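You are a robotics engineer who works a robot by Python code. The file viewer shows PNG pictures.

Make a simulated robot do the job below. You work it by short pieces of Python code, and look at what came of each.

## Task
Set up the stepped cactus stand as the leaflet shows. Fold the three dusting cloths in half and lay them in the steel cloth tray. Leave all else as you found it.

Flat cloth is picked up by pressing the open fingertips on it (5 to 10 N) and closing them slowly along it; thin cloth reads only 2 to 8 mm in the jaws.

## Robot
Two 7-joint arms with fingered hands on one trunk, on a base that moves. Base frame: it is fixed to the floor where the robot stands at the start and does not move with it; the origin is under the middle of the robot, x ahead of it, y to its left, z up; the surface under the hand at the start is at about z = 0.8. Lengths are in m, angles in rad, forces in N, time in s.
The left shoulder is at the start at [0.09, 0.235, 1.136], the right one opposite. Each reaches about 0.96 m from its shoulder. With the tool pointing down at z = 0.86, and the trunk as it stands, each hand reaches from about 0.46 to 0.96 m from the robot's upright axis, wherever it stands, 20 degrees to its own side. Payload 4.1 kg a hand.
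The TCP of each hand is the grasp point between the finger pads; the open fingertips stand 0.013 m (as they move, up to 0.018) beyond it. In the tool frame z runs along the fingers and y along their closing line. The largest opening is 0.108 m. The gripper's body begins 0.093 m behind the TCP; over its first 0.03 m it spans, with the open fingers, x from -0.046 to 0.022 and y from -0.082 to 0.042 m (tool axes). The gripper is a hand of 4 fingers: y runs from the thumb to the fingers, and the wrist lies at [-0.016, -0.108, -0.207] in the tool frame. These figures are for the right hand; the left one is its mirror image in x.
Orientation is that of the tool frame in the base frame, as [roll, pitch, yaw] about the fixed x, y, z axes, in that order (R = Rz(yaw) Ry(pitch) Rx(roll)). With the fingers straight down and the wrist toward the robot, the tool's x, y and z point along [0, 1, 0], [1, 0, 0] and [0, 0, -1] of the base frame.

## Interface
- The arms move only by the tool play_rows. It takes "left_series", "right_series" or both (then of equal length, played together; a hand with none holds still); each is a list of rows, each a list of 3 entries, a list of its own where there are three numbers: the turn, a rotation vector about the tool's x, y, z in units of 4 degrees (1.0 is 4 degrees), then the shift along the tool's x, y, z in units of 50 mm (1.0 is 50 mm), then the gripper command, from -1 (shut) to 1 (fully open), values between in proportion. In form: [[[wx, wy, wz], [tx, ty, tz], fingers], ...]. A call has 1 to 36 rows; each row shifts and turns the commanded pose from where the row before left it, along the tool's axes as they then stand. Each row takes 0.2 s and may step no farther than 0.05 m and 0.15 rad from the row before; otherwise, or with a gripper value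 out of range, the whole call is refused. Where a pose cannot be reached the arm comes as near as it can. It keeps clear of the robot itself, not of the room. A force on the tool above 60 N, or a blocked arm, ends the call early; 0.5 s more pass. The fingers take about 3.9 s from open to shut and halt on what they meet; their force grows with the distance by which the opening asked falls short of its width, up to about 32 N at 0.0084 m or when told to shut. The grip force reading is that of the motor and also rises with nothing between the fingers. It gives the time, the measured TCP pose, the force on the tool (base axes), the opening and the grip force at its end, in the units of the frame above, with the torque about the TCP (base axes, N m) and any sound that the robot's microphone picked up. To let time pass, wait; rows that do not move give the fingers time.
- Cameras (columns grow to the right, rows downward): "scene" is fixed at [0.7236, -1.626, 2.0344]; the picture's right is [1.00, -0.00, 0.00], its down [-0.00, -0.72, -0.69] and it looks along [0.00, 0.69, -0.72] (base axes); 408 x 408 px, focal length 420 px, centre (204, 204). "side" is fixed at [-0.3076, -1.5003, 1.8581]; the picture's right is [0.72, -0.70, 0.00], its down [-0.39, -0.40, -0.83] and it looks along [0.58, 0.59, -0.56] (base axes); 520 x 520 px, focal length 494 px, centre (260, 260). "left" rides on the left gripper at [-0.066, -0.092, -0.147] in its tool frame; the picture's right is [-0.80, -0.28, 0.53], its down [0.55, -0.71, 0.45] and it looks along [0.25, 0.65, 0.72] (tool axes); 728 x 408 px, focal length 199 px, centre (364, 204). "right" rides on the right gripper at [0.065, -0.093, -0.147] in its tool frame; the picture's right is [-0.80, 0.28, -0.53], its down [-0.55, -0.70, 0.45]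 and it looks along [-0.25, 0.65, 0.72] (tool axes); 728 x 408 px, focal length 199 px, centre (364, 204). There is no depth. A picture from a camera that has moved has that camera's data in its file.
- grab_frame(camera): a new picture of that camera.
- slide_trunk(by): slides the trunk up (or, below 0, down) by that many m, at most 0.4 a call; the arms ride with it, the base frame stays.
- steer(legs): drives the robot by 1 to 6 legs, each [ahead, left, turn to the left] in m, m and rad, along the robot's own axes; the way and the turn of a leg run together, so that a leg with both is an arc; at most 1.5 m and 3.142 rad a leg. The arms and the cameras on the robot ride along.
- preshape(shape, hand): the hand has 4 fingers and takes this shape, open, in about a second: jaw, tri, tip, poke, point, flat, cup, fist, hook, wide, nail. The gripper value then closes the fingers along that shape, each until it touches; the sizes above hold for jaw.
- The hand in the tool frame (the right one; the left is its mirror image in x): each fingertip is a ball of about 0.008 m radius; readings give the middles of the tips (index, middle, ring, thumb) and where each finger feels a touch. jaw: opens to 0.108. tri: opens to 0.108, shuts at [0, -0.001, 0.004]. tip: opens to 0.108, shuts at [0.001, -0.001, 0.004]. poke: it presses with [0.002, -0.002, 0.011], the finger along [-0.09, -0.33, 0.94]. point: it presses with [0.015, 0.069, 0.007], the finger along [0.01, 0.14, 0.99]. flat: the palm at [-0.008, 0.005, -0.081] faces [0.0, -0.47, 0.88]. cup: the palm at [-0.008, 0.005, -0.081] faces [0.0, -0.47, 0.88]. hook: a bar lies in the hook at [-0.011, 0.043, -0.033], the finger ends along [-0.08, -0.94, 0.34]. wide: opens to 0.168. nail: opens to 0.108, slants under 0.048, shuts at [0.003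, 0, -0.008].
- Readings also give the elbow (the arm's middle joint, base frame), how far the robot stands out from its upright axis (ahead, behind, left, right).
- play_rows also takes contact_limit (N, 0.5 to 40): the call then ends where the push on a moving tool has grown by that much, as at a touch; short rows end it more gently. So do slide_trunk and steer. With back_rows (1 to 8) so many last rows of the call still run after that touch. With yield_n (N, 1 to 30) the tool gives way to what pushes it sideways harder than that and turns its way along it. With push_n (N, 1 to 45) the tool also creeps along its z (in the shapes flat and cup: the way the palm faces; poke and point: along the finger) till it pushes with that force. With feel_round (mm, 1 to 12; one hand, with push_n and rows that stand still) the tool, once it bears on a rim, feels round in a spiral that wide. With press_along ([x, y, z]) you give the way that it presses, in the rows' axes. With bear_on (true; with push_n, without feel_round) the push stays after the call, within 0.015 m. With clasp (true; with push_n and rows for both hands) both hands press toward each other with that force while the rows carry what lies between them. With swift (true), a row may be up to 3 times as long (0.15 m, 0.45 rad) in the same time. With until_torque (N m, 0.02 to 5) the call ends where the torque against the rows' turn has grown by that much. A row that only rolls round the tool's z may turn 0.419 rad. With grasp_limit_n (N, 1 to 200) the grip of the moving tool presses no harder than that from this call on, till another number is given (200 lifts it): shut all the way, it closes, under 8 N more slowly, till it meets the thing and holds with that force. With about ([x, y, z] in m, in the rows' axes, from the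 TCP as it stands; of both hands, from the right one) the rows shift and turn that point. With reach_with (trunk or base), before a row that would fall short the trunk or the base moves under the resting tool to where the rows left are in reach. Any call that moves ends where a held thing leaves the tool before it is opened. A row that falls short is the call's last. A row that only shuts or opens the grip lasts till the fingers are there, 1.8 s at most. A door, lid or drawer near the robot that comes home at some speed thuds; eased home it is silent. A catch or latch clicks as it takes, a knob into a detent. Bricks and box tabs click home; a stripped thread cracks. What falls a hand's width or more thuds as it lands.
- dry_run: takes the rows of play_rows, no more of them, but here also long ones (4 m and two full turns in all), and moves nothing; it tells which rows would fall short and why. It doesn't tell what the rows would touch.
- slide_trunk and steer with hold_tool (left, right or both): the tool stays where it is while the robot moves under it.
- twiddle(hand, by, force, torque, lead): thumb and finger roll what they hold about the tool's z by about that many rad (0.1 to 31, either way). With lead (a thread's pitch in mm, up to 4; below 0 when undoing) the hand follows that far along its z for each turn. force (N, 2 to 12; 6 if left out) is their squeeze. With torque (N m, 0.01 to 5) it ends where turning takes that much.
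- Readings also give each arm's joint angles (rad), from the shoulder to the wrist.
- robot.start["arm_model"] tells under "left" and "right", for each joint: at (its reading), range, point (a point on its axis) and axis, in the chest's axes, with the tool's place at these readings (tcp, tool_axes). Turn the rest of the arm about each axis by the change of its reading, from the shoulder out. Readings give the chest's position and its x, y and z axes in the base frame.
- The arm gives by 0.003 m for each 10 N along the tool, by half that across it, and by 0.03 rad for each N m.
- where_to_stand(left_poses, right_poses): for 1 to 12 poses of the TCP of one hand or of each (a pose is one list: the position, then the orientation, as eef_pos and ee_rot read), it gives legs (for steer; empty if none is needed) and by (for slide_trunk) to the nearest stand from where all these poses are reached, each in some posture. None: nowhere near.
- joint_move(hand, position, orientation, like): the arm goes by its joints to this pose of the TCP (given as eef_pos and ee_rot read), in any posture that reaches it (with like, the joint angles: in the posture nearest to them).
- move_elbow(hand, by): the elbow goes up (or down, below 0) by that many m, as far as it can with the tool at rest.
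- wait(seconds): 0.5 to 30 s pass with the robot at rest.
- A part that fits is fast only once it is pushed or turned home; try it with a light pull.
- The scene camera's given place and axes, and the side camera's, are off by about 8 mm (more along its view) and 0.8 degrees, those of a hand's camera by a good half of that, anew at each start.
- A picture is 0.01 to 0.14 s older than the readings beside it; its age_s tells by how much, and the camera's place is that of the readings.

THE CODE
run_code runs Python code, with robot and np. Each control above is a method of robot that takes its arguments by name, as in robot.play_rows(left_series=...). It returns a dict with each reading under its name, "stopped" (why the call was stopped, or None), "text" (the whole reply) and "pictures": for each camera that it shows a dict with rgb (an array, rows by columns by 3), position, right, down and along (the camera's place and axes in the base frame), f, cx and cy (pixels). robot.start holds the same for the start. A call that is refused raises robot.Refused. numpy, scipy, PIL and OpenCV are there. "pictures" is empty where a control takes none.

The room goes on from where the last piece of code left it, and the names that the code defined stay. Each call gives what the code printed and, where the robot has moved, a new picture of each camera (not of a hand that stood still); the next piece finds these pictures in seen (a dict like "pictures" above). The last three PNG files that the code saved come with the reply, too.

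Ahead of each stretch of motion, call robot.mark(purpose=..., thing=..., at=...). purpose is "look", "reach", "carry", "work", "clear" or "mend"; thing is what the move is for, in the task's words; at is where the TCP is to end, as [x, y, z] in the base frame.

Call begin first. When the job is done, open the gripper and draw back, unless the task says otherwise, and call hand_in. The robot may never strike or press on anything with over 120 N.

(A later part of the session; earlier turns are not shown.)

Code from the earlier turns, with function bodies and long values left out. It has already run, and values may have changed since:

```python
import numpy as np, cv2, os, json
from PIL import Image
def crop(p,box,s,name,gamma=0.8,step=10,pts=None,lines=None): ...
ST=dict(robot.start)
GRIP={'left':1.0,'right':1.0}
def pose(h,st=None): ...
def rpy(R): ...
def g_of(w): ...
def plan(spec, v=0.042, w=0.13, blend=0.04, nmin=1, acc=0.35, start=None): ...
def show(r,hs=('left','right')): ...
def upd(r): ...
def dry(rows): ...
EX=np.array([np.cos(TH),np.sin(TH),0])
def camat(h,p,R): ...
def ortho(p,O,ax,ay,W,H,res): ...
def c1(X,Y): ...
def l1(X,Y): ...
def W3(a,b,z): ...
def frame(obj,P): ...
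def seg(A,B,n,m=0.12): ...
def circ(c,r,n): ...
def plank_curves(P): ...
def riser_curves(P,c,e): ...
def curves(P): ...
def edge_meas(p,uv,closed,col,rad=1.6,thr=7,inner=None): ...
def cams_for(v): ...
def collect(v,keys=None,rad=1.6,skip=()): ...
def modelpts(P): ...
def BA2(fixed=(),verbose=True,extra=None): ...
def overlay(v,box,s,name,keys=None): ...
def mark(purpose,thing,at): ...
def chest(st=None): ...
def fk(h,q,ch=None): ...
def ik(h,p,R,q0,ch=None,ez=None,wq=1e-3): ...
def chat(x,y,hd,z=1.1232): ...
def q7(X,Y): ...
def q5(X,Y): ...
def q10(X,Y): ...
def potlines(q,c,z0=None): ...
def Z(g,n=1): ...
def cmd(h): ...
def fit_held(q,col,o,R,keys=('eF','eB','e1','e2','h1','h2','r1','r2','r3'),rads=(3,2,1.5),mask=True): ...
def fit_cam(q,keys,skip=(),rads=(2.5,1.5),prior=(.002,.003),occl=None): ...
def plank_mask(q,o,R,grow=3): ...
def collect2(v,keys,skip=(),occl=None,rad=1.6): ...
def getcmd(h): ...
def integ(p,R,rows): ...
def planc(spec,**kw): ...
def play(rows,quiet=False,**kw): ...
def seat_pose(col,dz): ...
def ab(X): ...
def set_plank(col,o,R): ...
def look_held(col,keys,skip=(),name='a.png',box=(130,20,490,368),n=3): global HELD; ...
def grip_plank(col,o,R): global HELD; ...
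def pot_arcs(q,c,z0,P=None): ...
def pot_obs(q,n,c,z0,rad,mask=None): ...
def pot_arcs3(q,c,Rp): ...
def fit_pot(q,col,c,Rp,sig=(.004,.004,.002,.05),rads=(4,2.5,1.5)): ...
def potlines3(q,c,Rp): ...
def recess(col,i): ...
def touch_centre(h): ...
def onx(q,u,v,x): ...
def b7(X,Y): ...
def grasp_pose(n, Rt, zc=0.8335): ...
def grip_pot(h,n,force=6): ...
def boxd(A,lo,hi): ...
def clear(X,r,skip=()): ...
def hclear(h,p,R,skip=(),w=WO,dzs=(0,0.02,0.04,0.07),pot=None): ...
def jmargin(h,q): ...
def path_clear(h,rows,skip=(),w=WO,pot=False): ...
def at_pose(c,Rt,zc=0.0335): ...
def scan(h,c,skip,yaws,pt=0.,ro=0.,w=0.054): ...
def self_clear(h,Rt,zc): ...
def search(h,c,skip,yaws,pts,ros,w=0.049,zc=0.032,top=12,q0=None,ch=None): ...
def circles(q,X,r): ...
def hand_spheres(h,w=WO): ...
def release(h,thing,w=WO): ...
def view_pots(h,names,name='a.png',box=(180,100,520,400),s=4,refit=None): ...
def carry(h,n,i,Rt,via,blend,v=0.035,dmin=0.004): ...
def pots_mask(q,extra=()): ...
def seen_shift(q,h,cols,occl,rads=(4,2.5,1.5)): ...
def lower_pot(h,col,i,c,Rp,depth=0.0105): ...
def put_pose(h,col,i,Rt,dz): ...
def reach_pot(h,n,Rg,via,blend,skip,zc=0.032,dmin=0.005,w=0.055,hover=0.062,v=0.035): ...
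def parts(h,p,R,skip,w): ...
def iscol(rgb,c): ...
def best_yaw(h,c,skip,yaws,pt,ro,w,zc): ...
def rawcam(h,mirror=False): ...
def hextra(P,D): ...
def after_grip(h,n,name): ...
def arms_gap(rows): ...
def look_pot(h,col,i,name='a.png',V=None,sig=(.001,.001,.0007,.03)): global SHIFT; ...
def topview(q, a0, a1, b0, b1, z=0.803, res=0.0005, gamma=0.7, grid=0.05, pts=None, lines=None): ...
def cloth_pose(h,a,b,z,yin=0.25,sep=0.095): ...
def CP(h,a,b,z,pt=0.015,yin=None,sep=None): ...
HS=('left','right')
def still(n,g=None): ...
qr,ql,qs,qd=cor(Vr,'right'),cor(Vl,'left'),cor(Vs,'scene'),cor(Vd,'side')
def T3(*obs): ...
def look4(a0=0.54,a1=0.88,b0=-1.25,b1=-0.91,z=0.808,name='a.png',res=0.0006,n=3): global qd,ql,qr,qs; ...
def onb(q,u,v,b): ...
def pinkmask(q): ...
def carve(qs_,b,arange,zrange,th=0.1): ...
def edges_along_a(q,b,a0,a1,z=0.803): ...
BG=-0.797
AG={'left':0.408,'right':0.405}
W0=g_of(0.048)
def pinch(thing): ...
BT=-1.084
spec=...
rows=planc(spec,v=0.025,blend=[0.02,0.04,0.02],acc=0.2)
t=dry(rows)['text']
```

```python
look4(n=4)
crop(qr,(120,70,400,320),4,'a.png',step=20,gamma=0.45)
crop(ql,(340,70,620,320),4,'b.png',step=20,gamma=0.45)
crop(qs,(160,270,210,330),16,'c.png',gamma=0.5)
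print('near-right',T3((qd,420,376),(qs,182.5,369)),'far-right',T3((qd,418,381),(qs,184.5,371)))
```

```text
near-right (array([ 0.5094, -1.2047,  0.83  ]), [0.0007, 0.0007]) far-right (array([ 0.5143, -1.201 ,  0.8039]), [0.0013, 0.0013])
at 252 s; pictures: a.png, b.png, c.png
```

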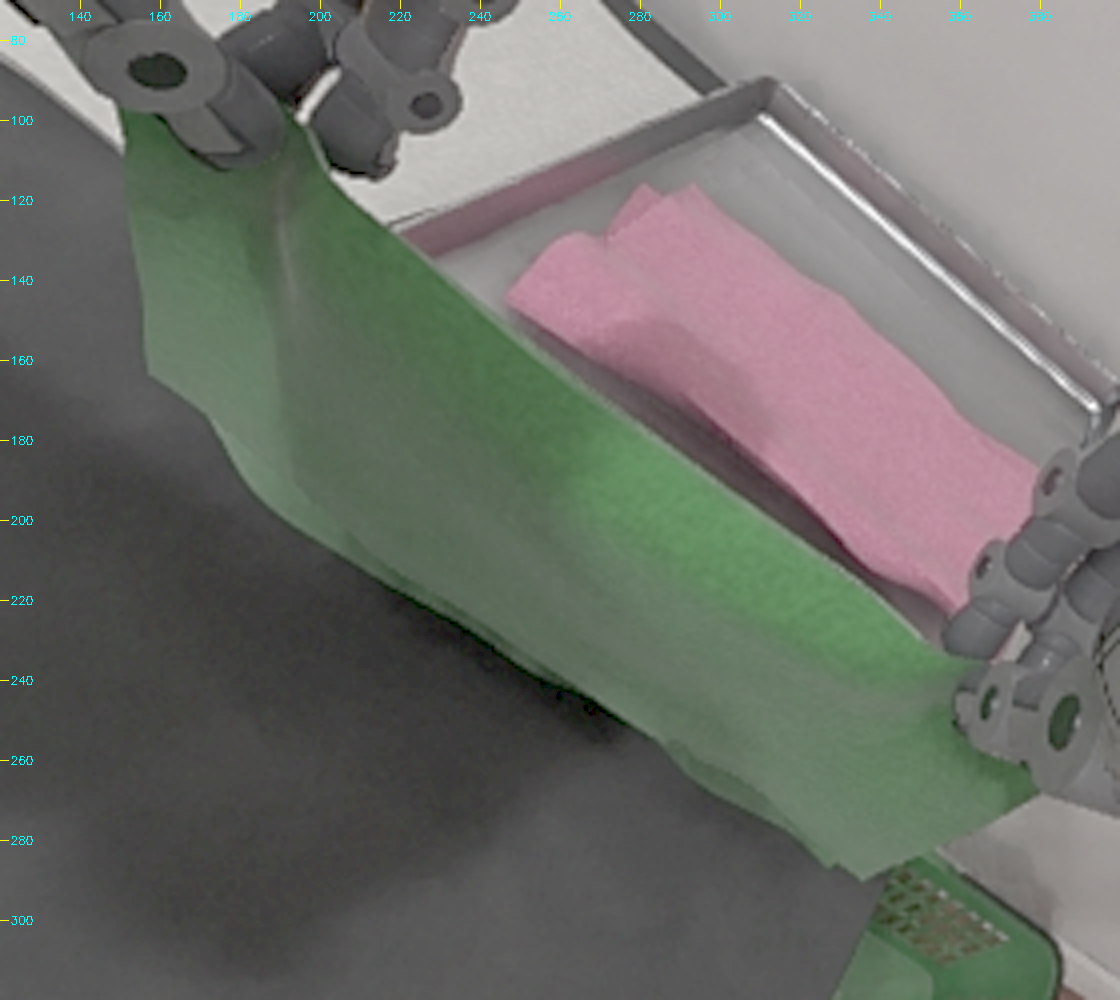

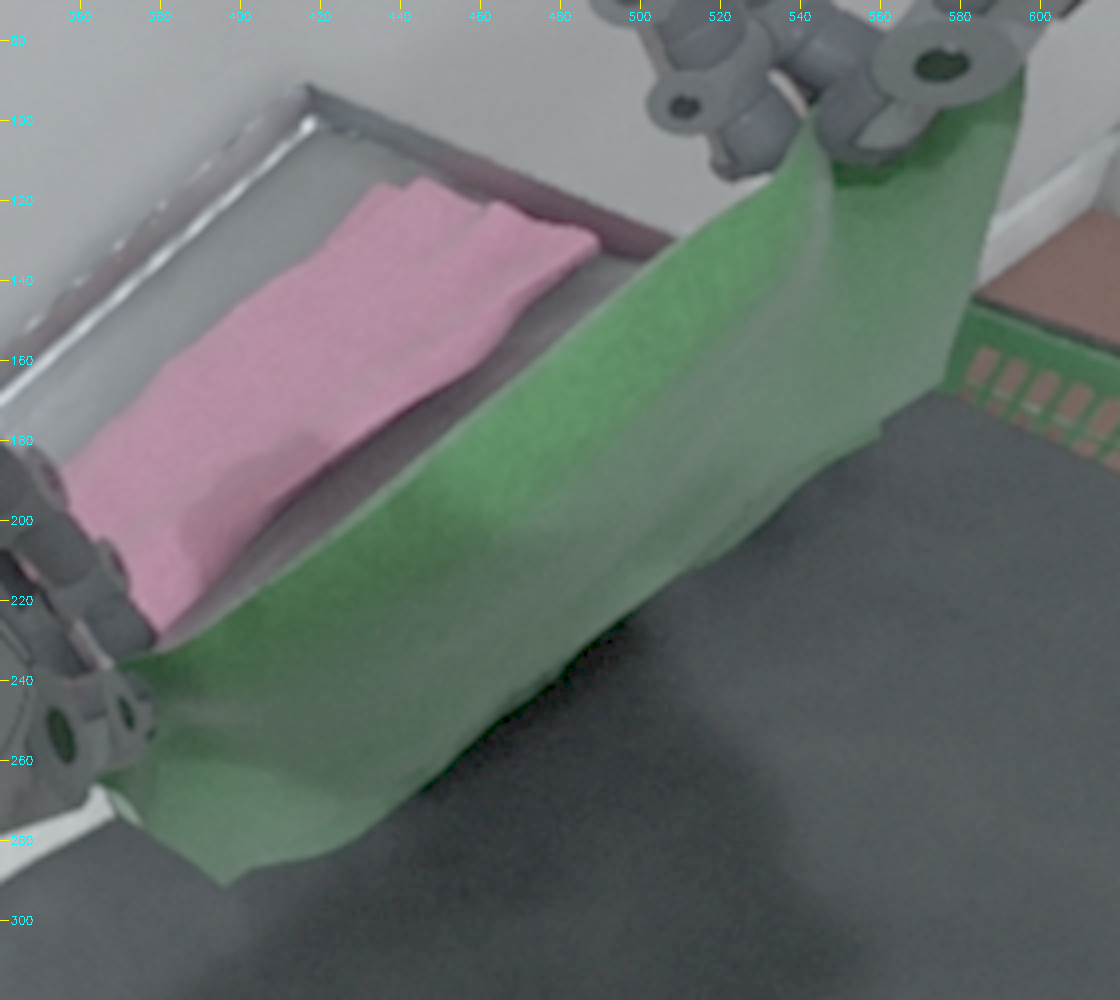

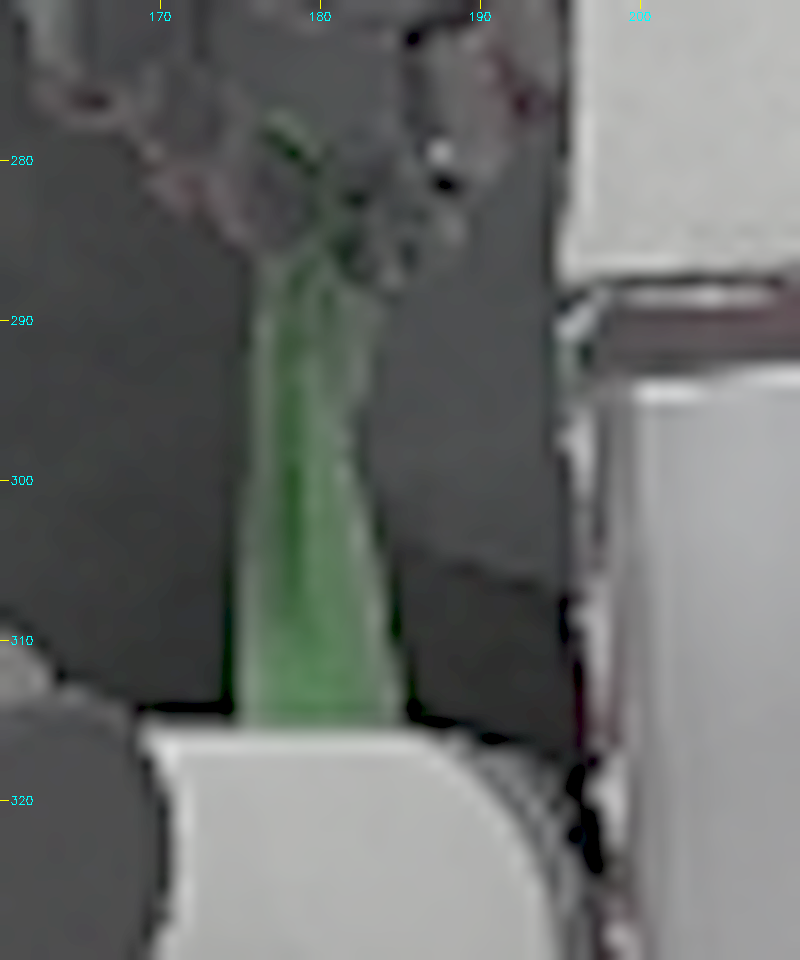

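```python
nr=T3((qr,335.5,290),(ql,576,167)); fr=T3((qr,327,286.5),(ql,560,179)); nl=T3((qr,157,163.5),(ql,396,291))
print(nr,fr,nl)
BT2=BT+(-1.081-(nr[0][1]+nl[0][1])/2); BT2=float(np.clip(BT2,-1.09,-1.078)); print(BT2)
rows=planc({h:[CP(h,a,BT2,z,p_) for a,z,p_ in [(0.59,0.937,0.0),(0.68,0.90,0.0),(0.715,0.857,0.0),(0.73,0.836,0.0)]] for h in HS},v=0.018,blend=0.03,acc=0.25)
print([int(np.linalg.norm(x[1])*50) for x in rows['right_series']])
t=dry(rows)['text']; arms_gap(rows)
for h in HS: path_clear(h,rows,w=0.01)
if 'every row' in t:
    mark('carry','green dusting cloth',CP('right',0.73,BT2,0.836)[0])
    r=play(rows)
    look4(n=3,z=0.812)
    crop(qr,(270,200,440,408),5,'b.png',step=20,gamma=0.5)
    crop(ql,(320,200,490,408),5,'c.png',step=20,gamma=0.5)
```

```text
(array([ 0.5044, -1.2072,  0.8329]), [0.0013, 0.0013]) (array([ 0.5124, -1.2025,  0.8055]), [0.0006, 0.0006]) (array([ 0.5049, -0.9589,  0.8415]), [0.0008, 0.0008])
-1.08195
[4, 9, 13, 17, 17, 17, 17, 17, 17, 17, 17, 17, 17, 17, 13, 9, 4]
17 rows: every row is in reach
left fingertips at the last pose, as now bent (base frame): [[0.85, -0.907, 0.832], [0.846, -0.888, 0.833], [0.831, -0.871, 0.907], [0.832, -0.9, 0.836]]
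right fingertips at the last pose, as now bent (base frame): [[0.867, -1.075, 0.832], [0.869, -1.094, 0.833], [0.86, -1.116, 0.907], [0.855, -1.086, 0.835]]
arm centre-line gap 0.19 {'left': array([ 1.24,  0.31, -1.1 ,  1.1 ,  0.7 , -1.15,  0.97]), 'right': array([ 1.2 ,  0.72, -1.02,  0.97, -2.03,  0.95, -2.75])}
path clearance (0.0229, 'top', 16)
path clearance (0.0229, 'top', 16)
t 256.1 stopped: None
  left [ 0.8365 -0.8982  0.8362] [ 3.138 -0.002  1.56 ] F [-0.5, 0.2, -0.9] T [-0.1, -0.14, 0.03] w 0.0092 gf 19.9
  right [ 0.8577 -1.087   0.8352] [ 3.142 -0.003  1.805] F [0.2, 1.4, 1.3] T [-0.19, 0.17, -0.2] w 0.0053 gf 20.7
   > left joints allow a turn about the tool's z of: [1.047, -0.698]
   > right joints allow a turn about the tool's z of: [1.396, -0.175]
at 256 s; pictures: scene, right, left, side, a.png, b.png, c.png
```

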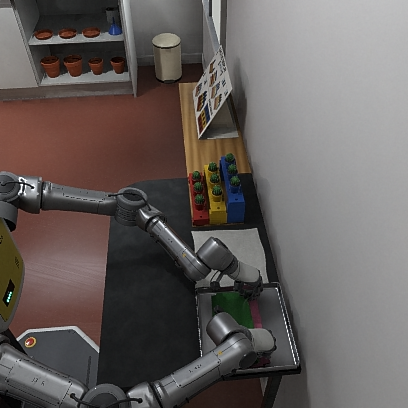

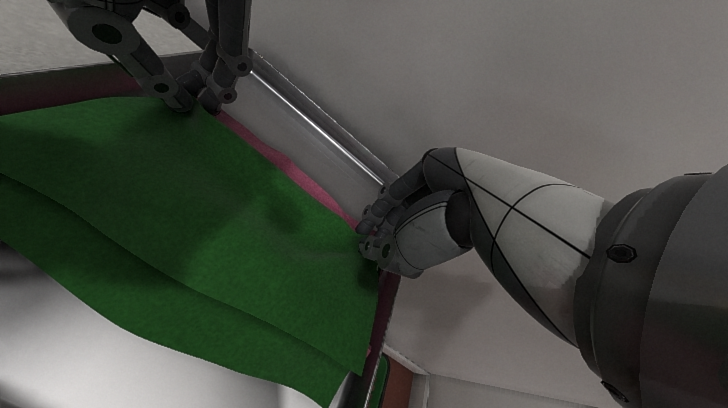

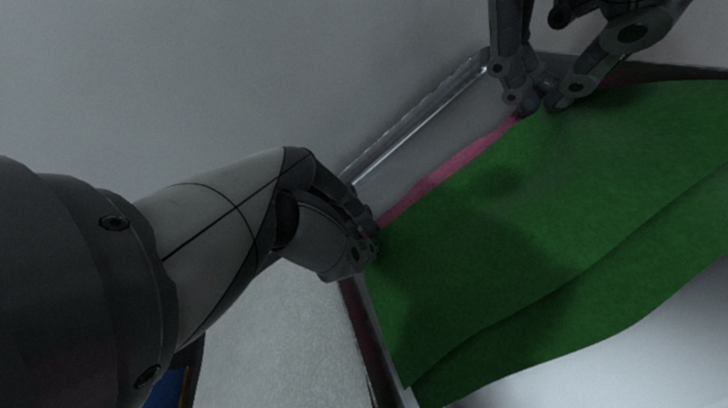

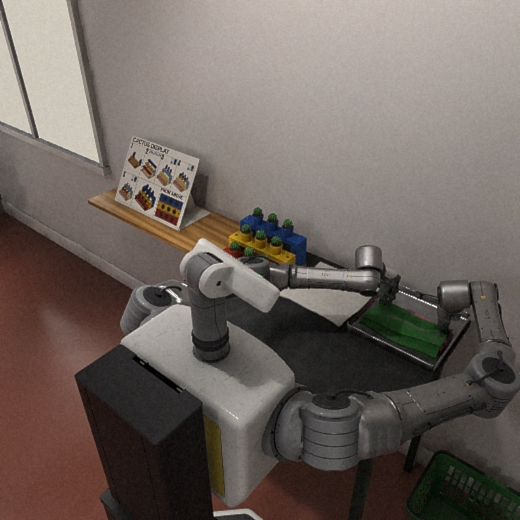

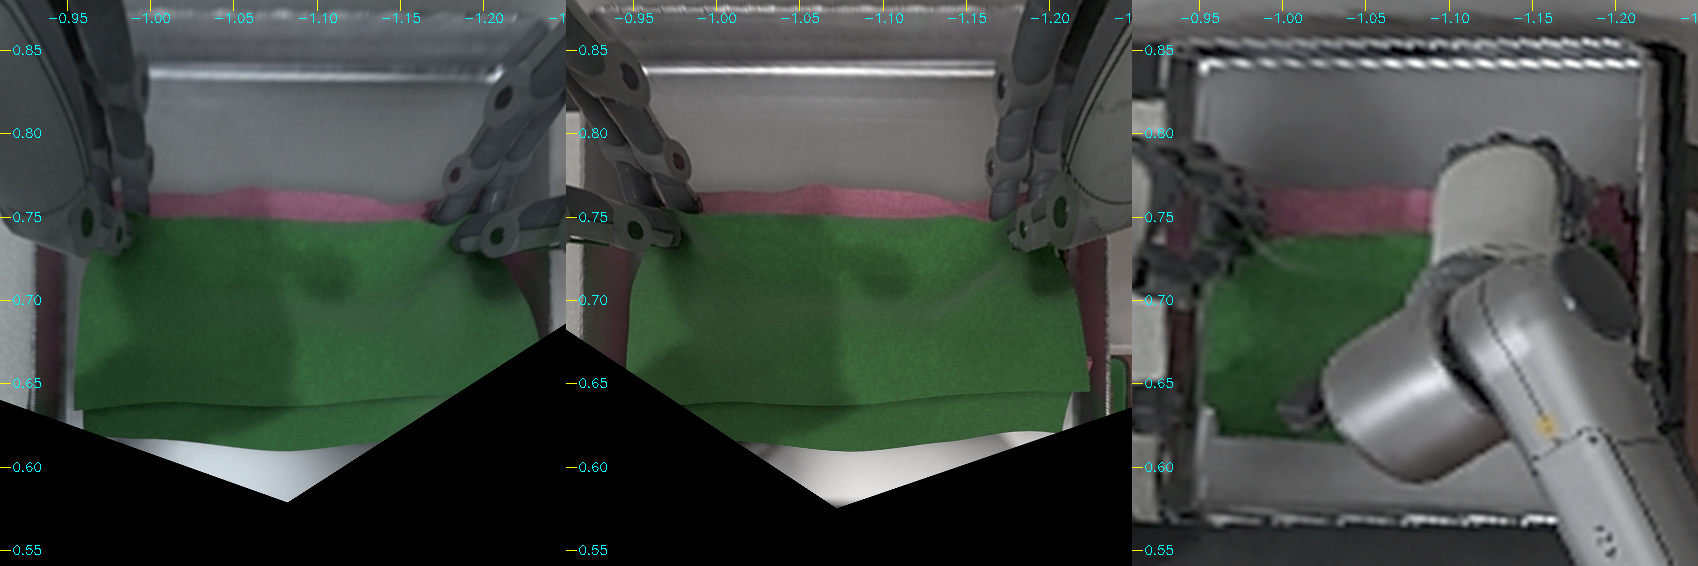

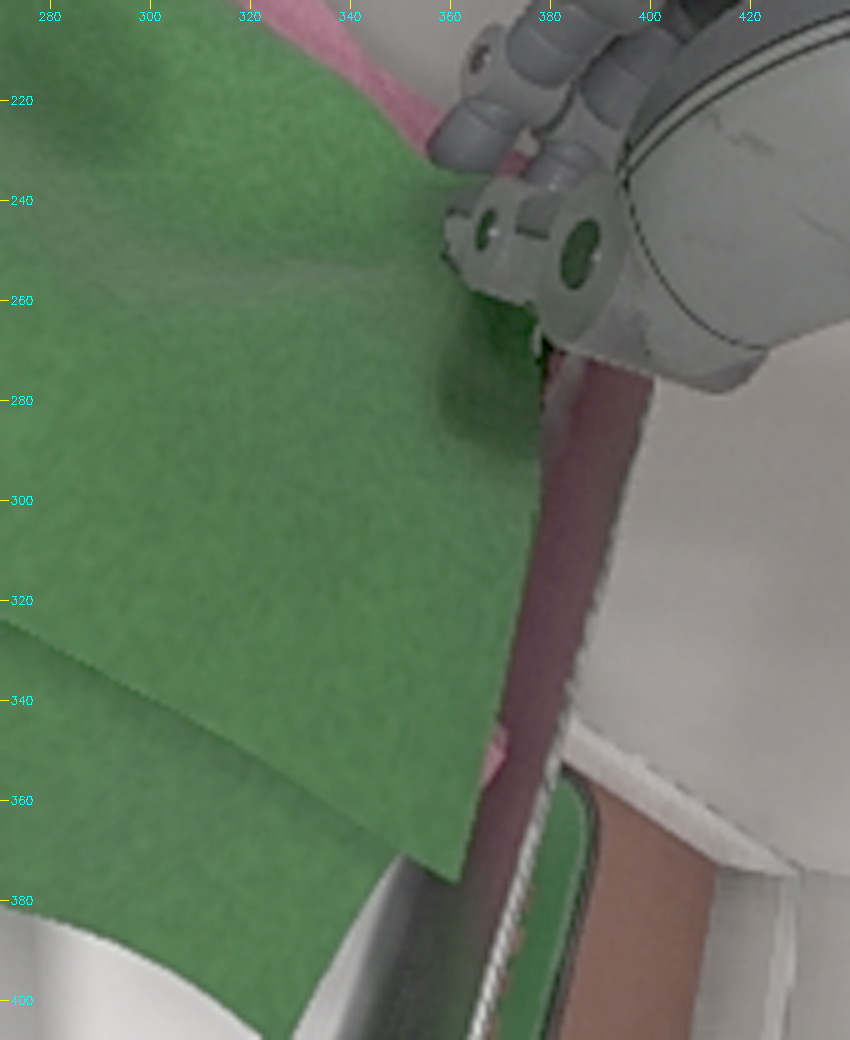

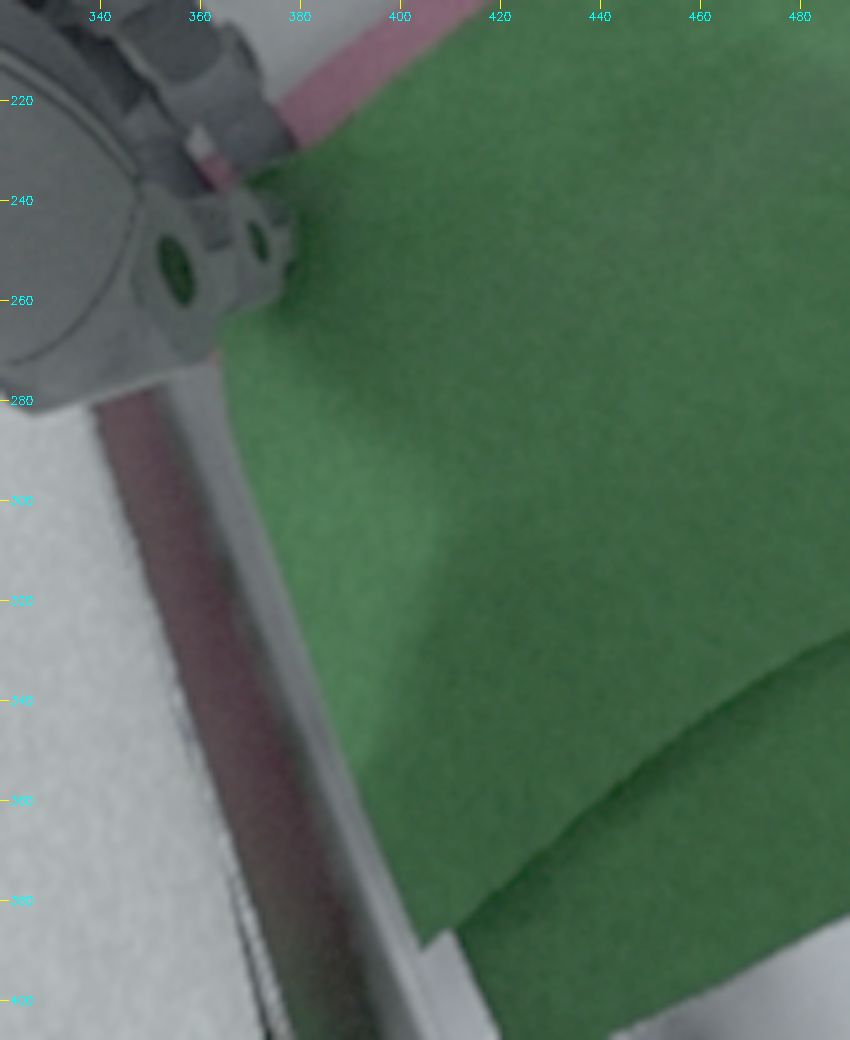

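```python
mark('clear','green dusting cloth',CP('right',0.73,BT2,0.89)[0])
r=play(still(1,g_of(0.03)))
look4(n=3,z=0.815)
BW=-0.802; AW={'left':0.702,'right':0.699}
spec={}
for h in HS:
    pc,Rc=getcmd(h)
    spec[h]=[(pc+[0,0,0.05],Rc),CP(h,0.705,BW-0.03,0.885)+(W0,),CP(h,AW[h],BW,0.85),CP(h,AW[h],BW,0.817)]
rows=planc(spec,v=0.035,blend=[0.025,0.025,0.015],acc=0.25,w=0.12)
print([int(np.linalg.norm(x[1])*50) for x in rows['right_series']])
t=dry(rows)['text']; arms_gap(rows)
for h in HS: path_clear(h,rows,w=0.048)
S=hand_spheres('left',0.048); p,R=CP('left',AW['left'],BW,0.815)
print('left hand vs stand',clear(p+S[:,:3]@R.T+[0,0,0.0],S[:,3],('top',)))
qq,e,J=ik('left',p,R,np.array(ST['left_joint angles']),ch=(np.array(ST['chest position']),np.array(ST['chest axes']).T)); print([ab(j).round(3) for j in J],qq)
```

```text
t 257.4 stopped: None
  left [ 0.8366 -0.898   0.8363] [ 3.138 -0.002  1.56 ] F [-0.3, 0.2, -1.1] T [-0.1, -0.15, 0.04] w 0.0304 gf 0.1
  right [ 0.8578 -1.0872  0.8354] [ 3.142 -0.003  1.805] F [0.3, 1.6, 1.2] T [-0.21, 0.16, -0.22] w 0.0308 gf 0.0
   > left joints allow a turn about the tool's z of: [1.047, -0.698]
   > right joints allow a turn about the tool's z of: [1.396, -0.175]
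[8, 16, 23, 31, 33, 33, 33, 33, 33, 33, 31, 24, 16, 8]
14 rows: every row is in reach
left fingertips at the last pose, as now bent (base frame): [[0.8, -0.632, 0.813], [0.799, -0.614, 0.813], [0.769, -0.596, 0.877], [0.753, -0.622, 0.813]]
right fingertips at the last pose, as now bent (base frame): [[0.815, -0.799, 0.813], [0.82, -0.816, 0.813], [0.794, -0.84, 0.877], [0.773, -0.82, 0.814]]
arm centre-line gap 0.19 {'left': array([ 0.95,  0.84, -0.95,  1.47,  0.81, -1.03,  0.74]), 'right': array([ 1.39,  0.23, -1.13,  0.78, -2.26,  1.03, -2.35])}
path clearance (0.0044, 'top', 13)
path clearance (0.0045, 'top', 13)
left hand vs stand (np.float64(0.0024729322730118273), 'top')
[array([-0.019, -0.812,  1.125]), array([-0.001, -0.742,  1.134]), array([ 0.08 , -0.668,  1.099]), array([ 0.29 , -0.519,  1.017]), array([ 0.387, -0.568,  1.003]), array([ 0.594, -0.678,  1.02 ]), array([ 0.627, -0.682,  0.977])] [ 0.9696  0.8541 -0.9888  1.4726  0.8262 -1.0081  0.7611]
at 257 s; pictures: scene, right, left, side, a.png
```

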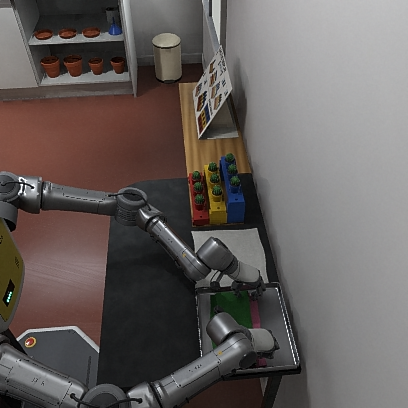

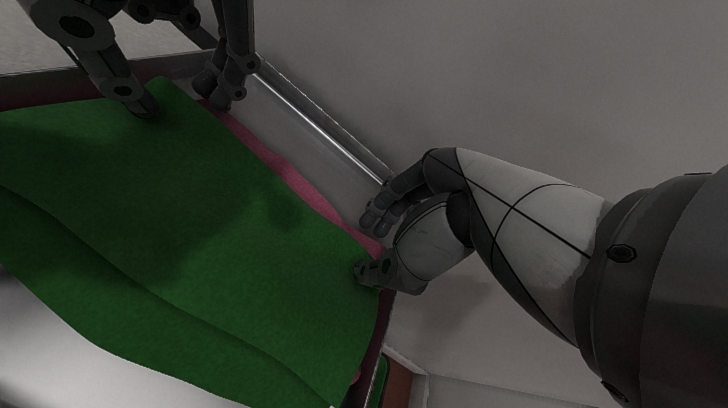

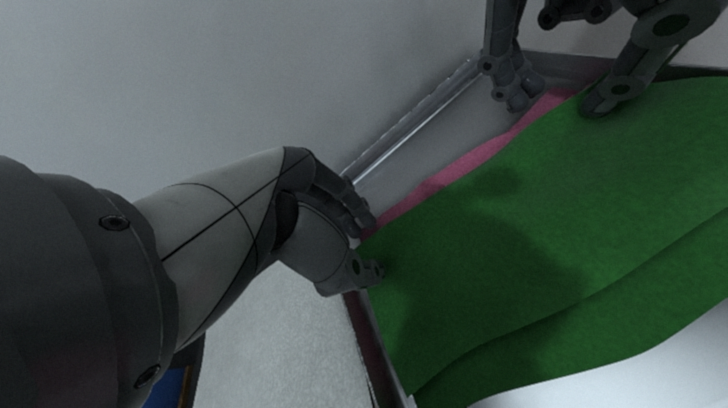

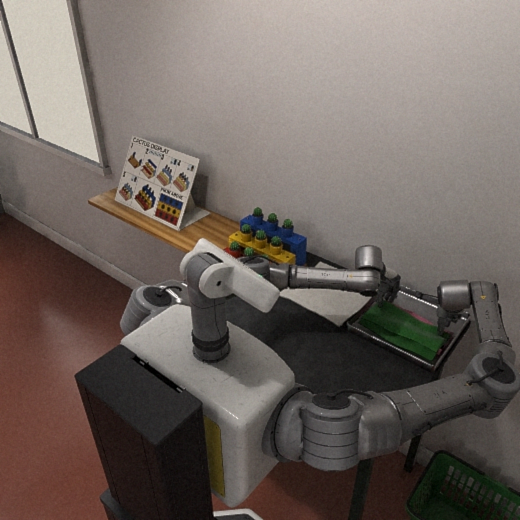

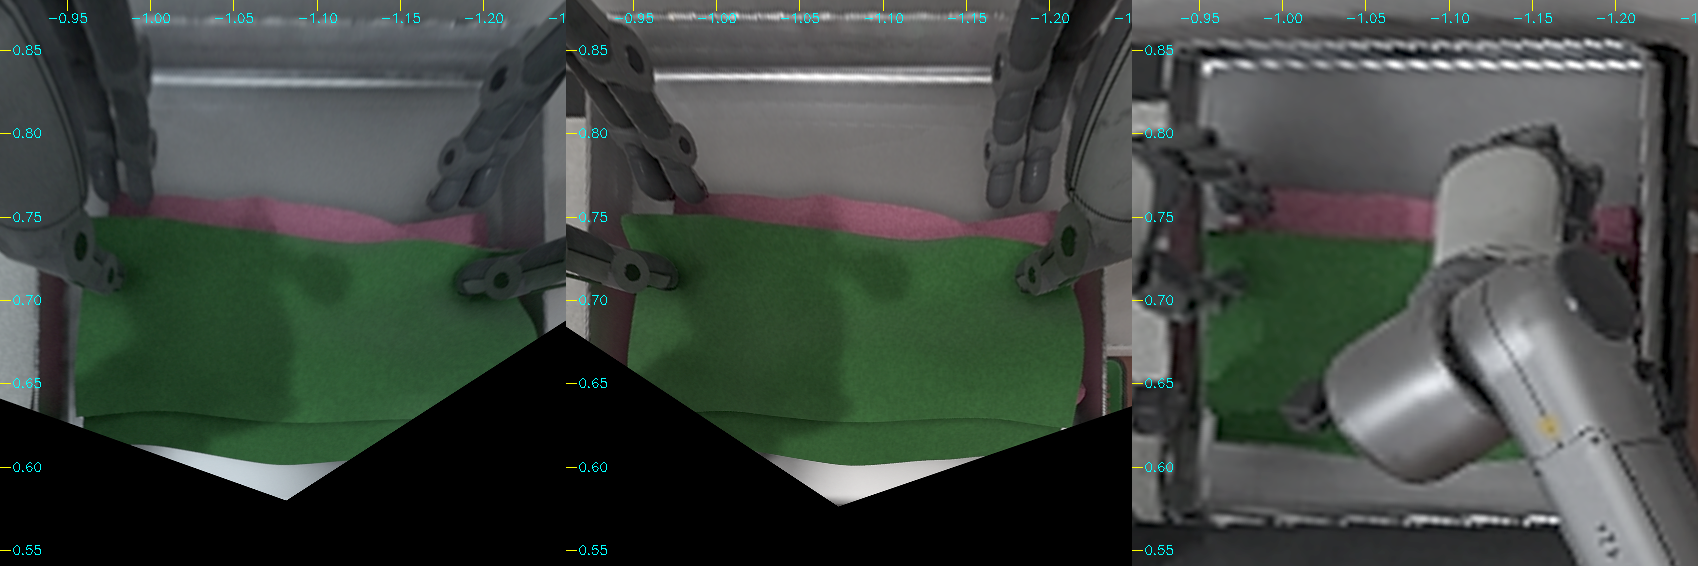

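```python
X=p+S[:,:3]@R.T; k=X[:,2]>0.86
d,kk=clear(X[k],S[k,3],()); print('left hand upper part',d,kk,'leftmost b',max(ab(x)[1]+r_ for x,r_ in zip(X[X[:,2]<0.95],S[X[:,2]<0.95,3])))
K=np.vstack([np.linspace(J[3],J[4],5),np.linspace(J[4],J[5],8)]); print('forearm',clear(K,np.full(len(K),0.06),()))
if d>0.01 and 'every row' in t:
    mark('reach','white dusting cloth',CP('right',AW['right'],BW,0.815)[0])
    r=play(rows)
    look4(n=3,z=0.815)
    Image.fromarray(np.hstack([topview(q,0.54,0.87,-0.97,-0.63,z=0.804,res=0.0006,pts=[ab(pose(h)[0])[:2] for h in HS]) for q in(ql,qr,qs)])).save('b.png')
```

```text
left hand upper part 0.017151500614589782 plB leftmost b -0.6575
forearm (np.float64(0.07703435634427447), 'Y1')
t 261.4 stopped: None
  left [ 0.777  -0.623   0.8168] [3.128 0.    1.56 ] F [-0.6, 0.2, -1.3] T [-0.19, -0.17, -0.01] w 0.0475 gf 0.1
  right [ 0.7962 -0.8122  0.8171] [3.129 0.002 1.803] F [0.4, 0.7, 1.4] T [0.06, 0.16, -0.08] w 0.0466 gf 0.1
   > left joints allow a turn about the tool's z of: [1.222, -0.698]
   > right joints allow a turn about the tool's z of: [0.698, -0.349]
at 261 s; pictures: scene, right, left, side, a.png, b.png
```

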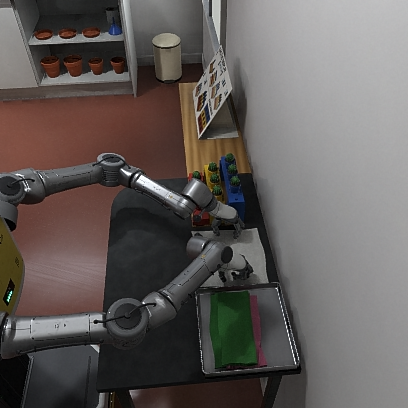

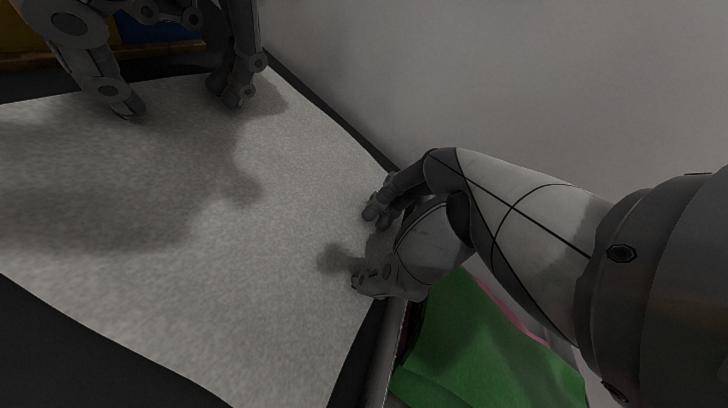

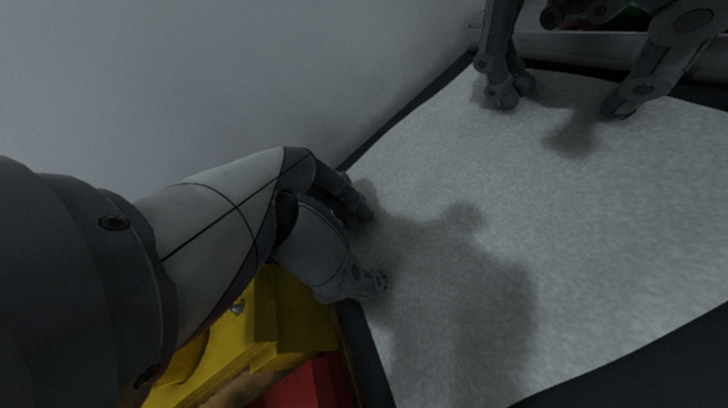

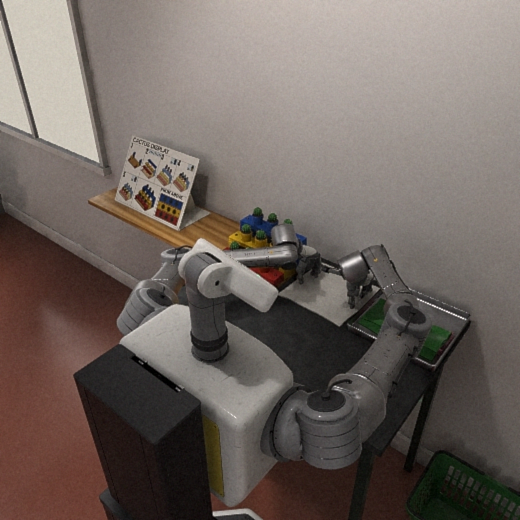

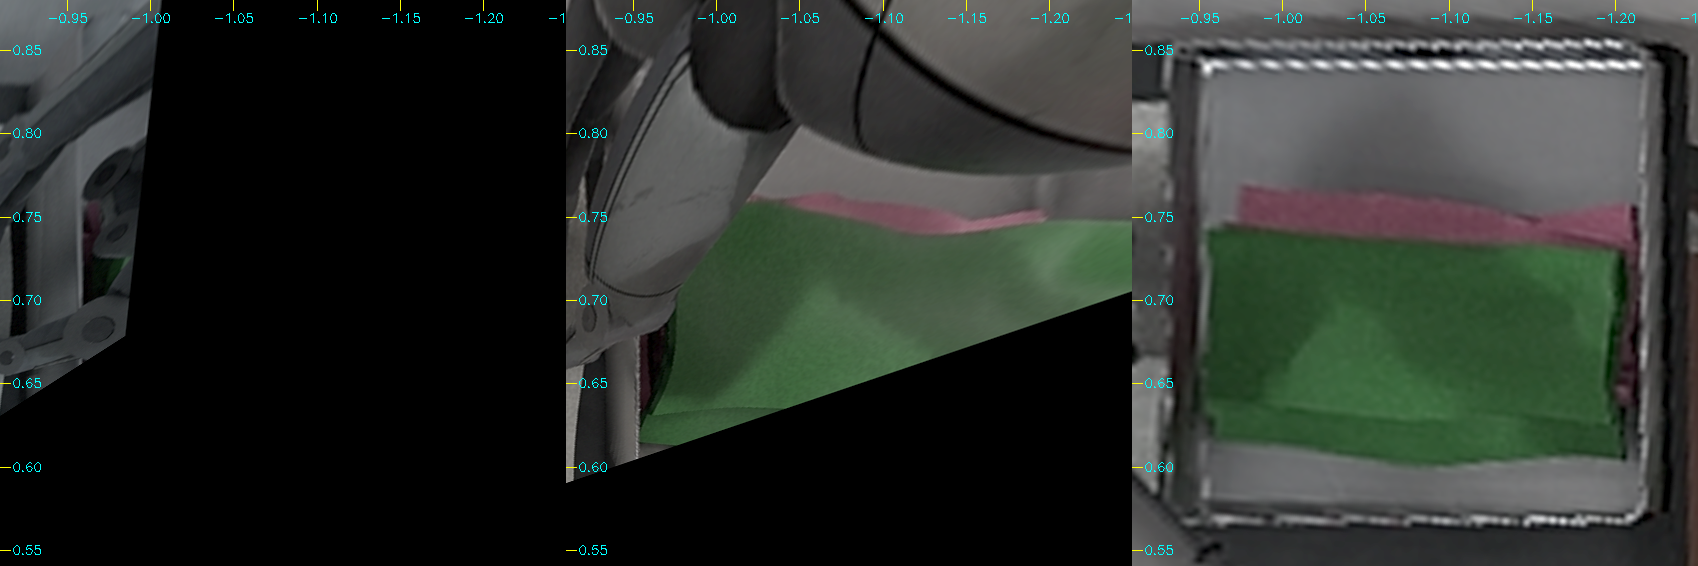

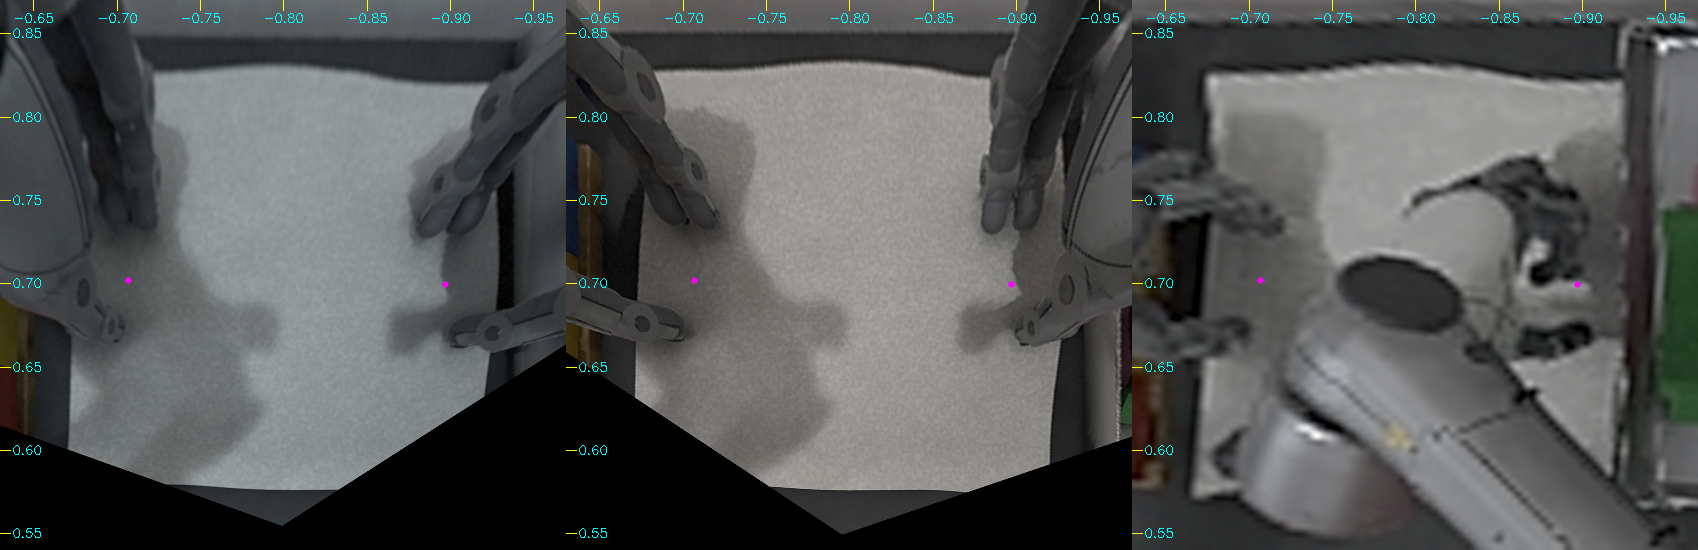

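```python
r=pinch('white dusting cloth')
look4(0.54,0.87,-0.97,-0.63,z=0.804)
```

```text
t 263.3 stopped: None
  left [ 0.7771 -0.623   0.8144] [3.128 0.    1.56 ] F [-1.7, 2.0, 8.2] T [-0.07, -0.09, -0.05] w 0.0471 gf 0.1
  right [ 0.7957 -0.8123  0.8152] [3.128 0.003 1.803] F [0.9, 1.4, 8.5] T [-0.17, 0.07, -0.17] w 0.0484 gf 0.1
   > left joints allow a turn about the tool's z of: [1.222, -0.698]
   > right joints allow a turn about the tool's z of: [0.698, -0.349]
t 267.0 stopped: None
  left [ 0.7789 -0.625   0.8135] [3.119 0.003 1.56 ] F [2.2, -1.9, 6.9] T [-0.03, -0.23, 0.12] w 0.0132 gf 19.9
  right [ 0.7972 -0.8117  0.8143] [3.121 0.    1.805] F [4.0, 4.3, 8.7] T [-0.01, -0.02, -0.12] w 0.0136 gf 19.6
   > left joints allow a turn about the tool's z of: [1.222, -0.698]
   > right joints allow a turn about the tool's z of: [0.698, -0.349]
[[-0.0091, 0.0151, 0.0035], [0.0097, 0.0121, 0.0032], [0.0272, -0.0034, -0.0709], [-0.0025, -0.0046, 0.0002]] [[0.009, 0.0149, 0.004], [-0.0097, 0.0136, 0.0028], [-0.0271, -0.0046, -0.0704], [0.0015, -0.0065, 0.0008]]
at 267 s; pictures: scene, right, left, side, a.png
```

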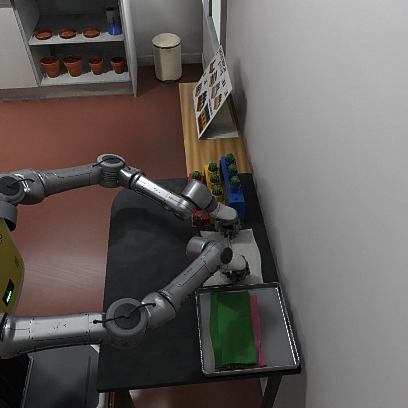

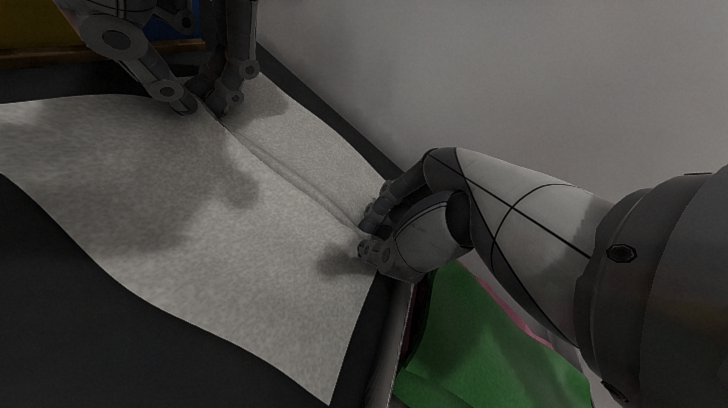

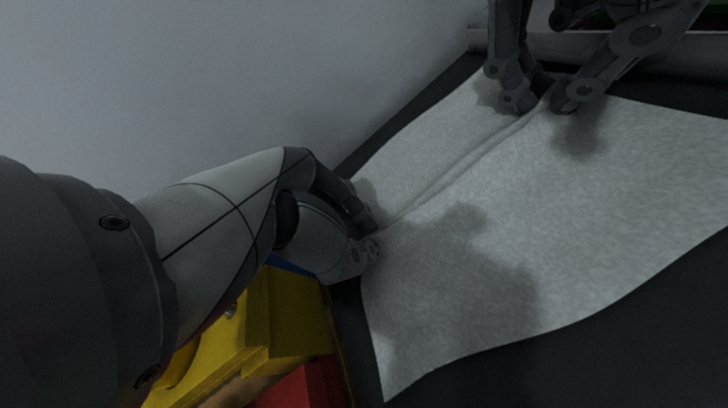

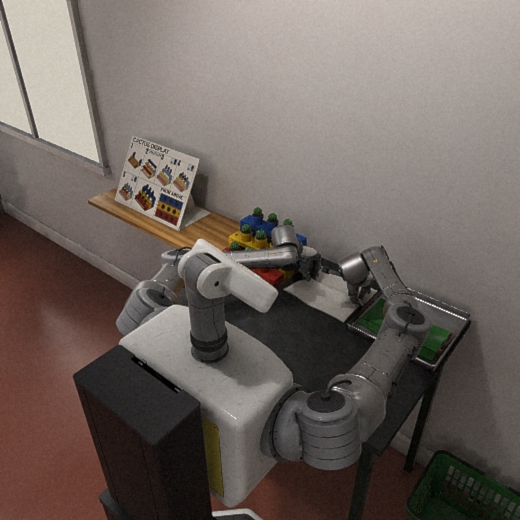

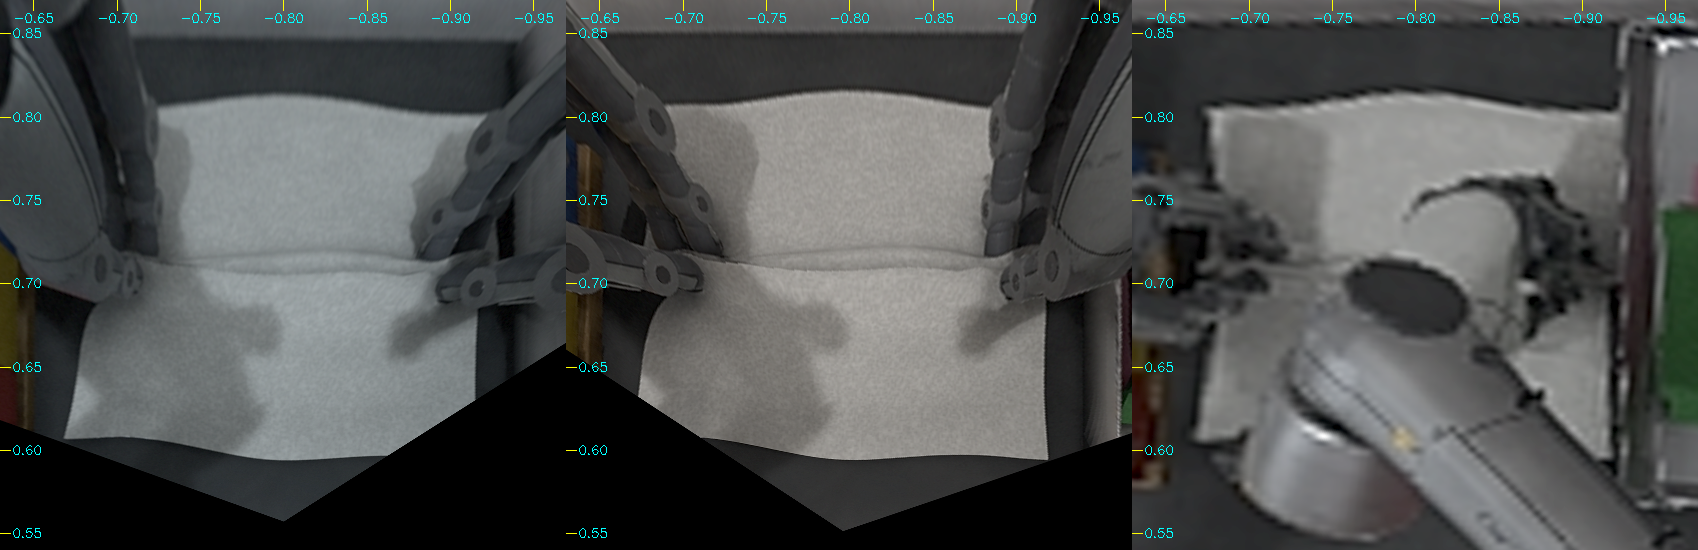

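```python
BT3=-1.086
spec={h:[CP(h,AW[h],BW-0.003,0.93),CP(h,0.695,BW-0.04,0.982),CP(h,0.685,BT3,0.982)] for h in HS}
rows=planc(spec,v=0.025,blend=[0.02,0.03],acc=0.2)
print([int(np.linalg.norm(x[1])*50) for x in rows['right_series']])
t=dry(rows)['text']; arms_gap(rows)
if 'every row' in t:
    mark('carry','white dusting cloth',CP('right',0.685,BT3,0.982)[0])
    r=play(rows)
    look4(n=2)
    crop(qs,(190,270,290,385),8,'a.png',gamma=0.8)
    crop(qd,(340,240,480,370),7,'b.png',gamma=0.8)
```

```text
[5, 10, 15, 20, 24, 24, 24, 24, 24, 24, 24, 24, 24, 24, 24, 24, 24, 20, 15, 10, 6]
21 rows: every row is in reach
left fingertips at the last pose, as now bent (base frame): [[0.807, -0.917, 0.978], [0.805, -0.898, 0.979], [0.788, -0.881, 1.053], [0.787, -0.91, 0.982]]
right fingertips at the last pose, as now bent (base frame): [[0.826, -1.084, 0.978], [0.83, -1.103, 0.979], [0.814, -1.124, 1.053], [0.808, -1.096, 0.981]]
arm centre-line gap 0.19 {'left': array([ 1.37,  0.45, -1.02,  1.42,  0.82, -1.44,  1.05]), 'right': array([ 1.34,  0.91, -0.99,  1.25, -1.94,  1.17, -2.64])}
t 271.7 stopped: None
  left [ 0.7927 -0.9107  0.9821] [ 3.128 -0.002  1.562] F [-0.2, -1.2, -2.3] T [-0.14, -0.21, -0.03] w 0.0075 gf 20.2
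  right [ 0.814  -1.0978  0.9823] [3.129 0.    1.803] F [0.8, 2.9, -0.1] T [-0.11, 0.24, -0.21] w 0.0123 gf 20.0
   > left joints allow a turn about the tool's z of: [1.571, -0.698]
   > right joints allow a turn about the tool's z of: [1.92, -0.175]
at 272 s; pictures: scene, right, left, side, a.png, b.png
```

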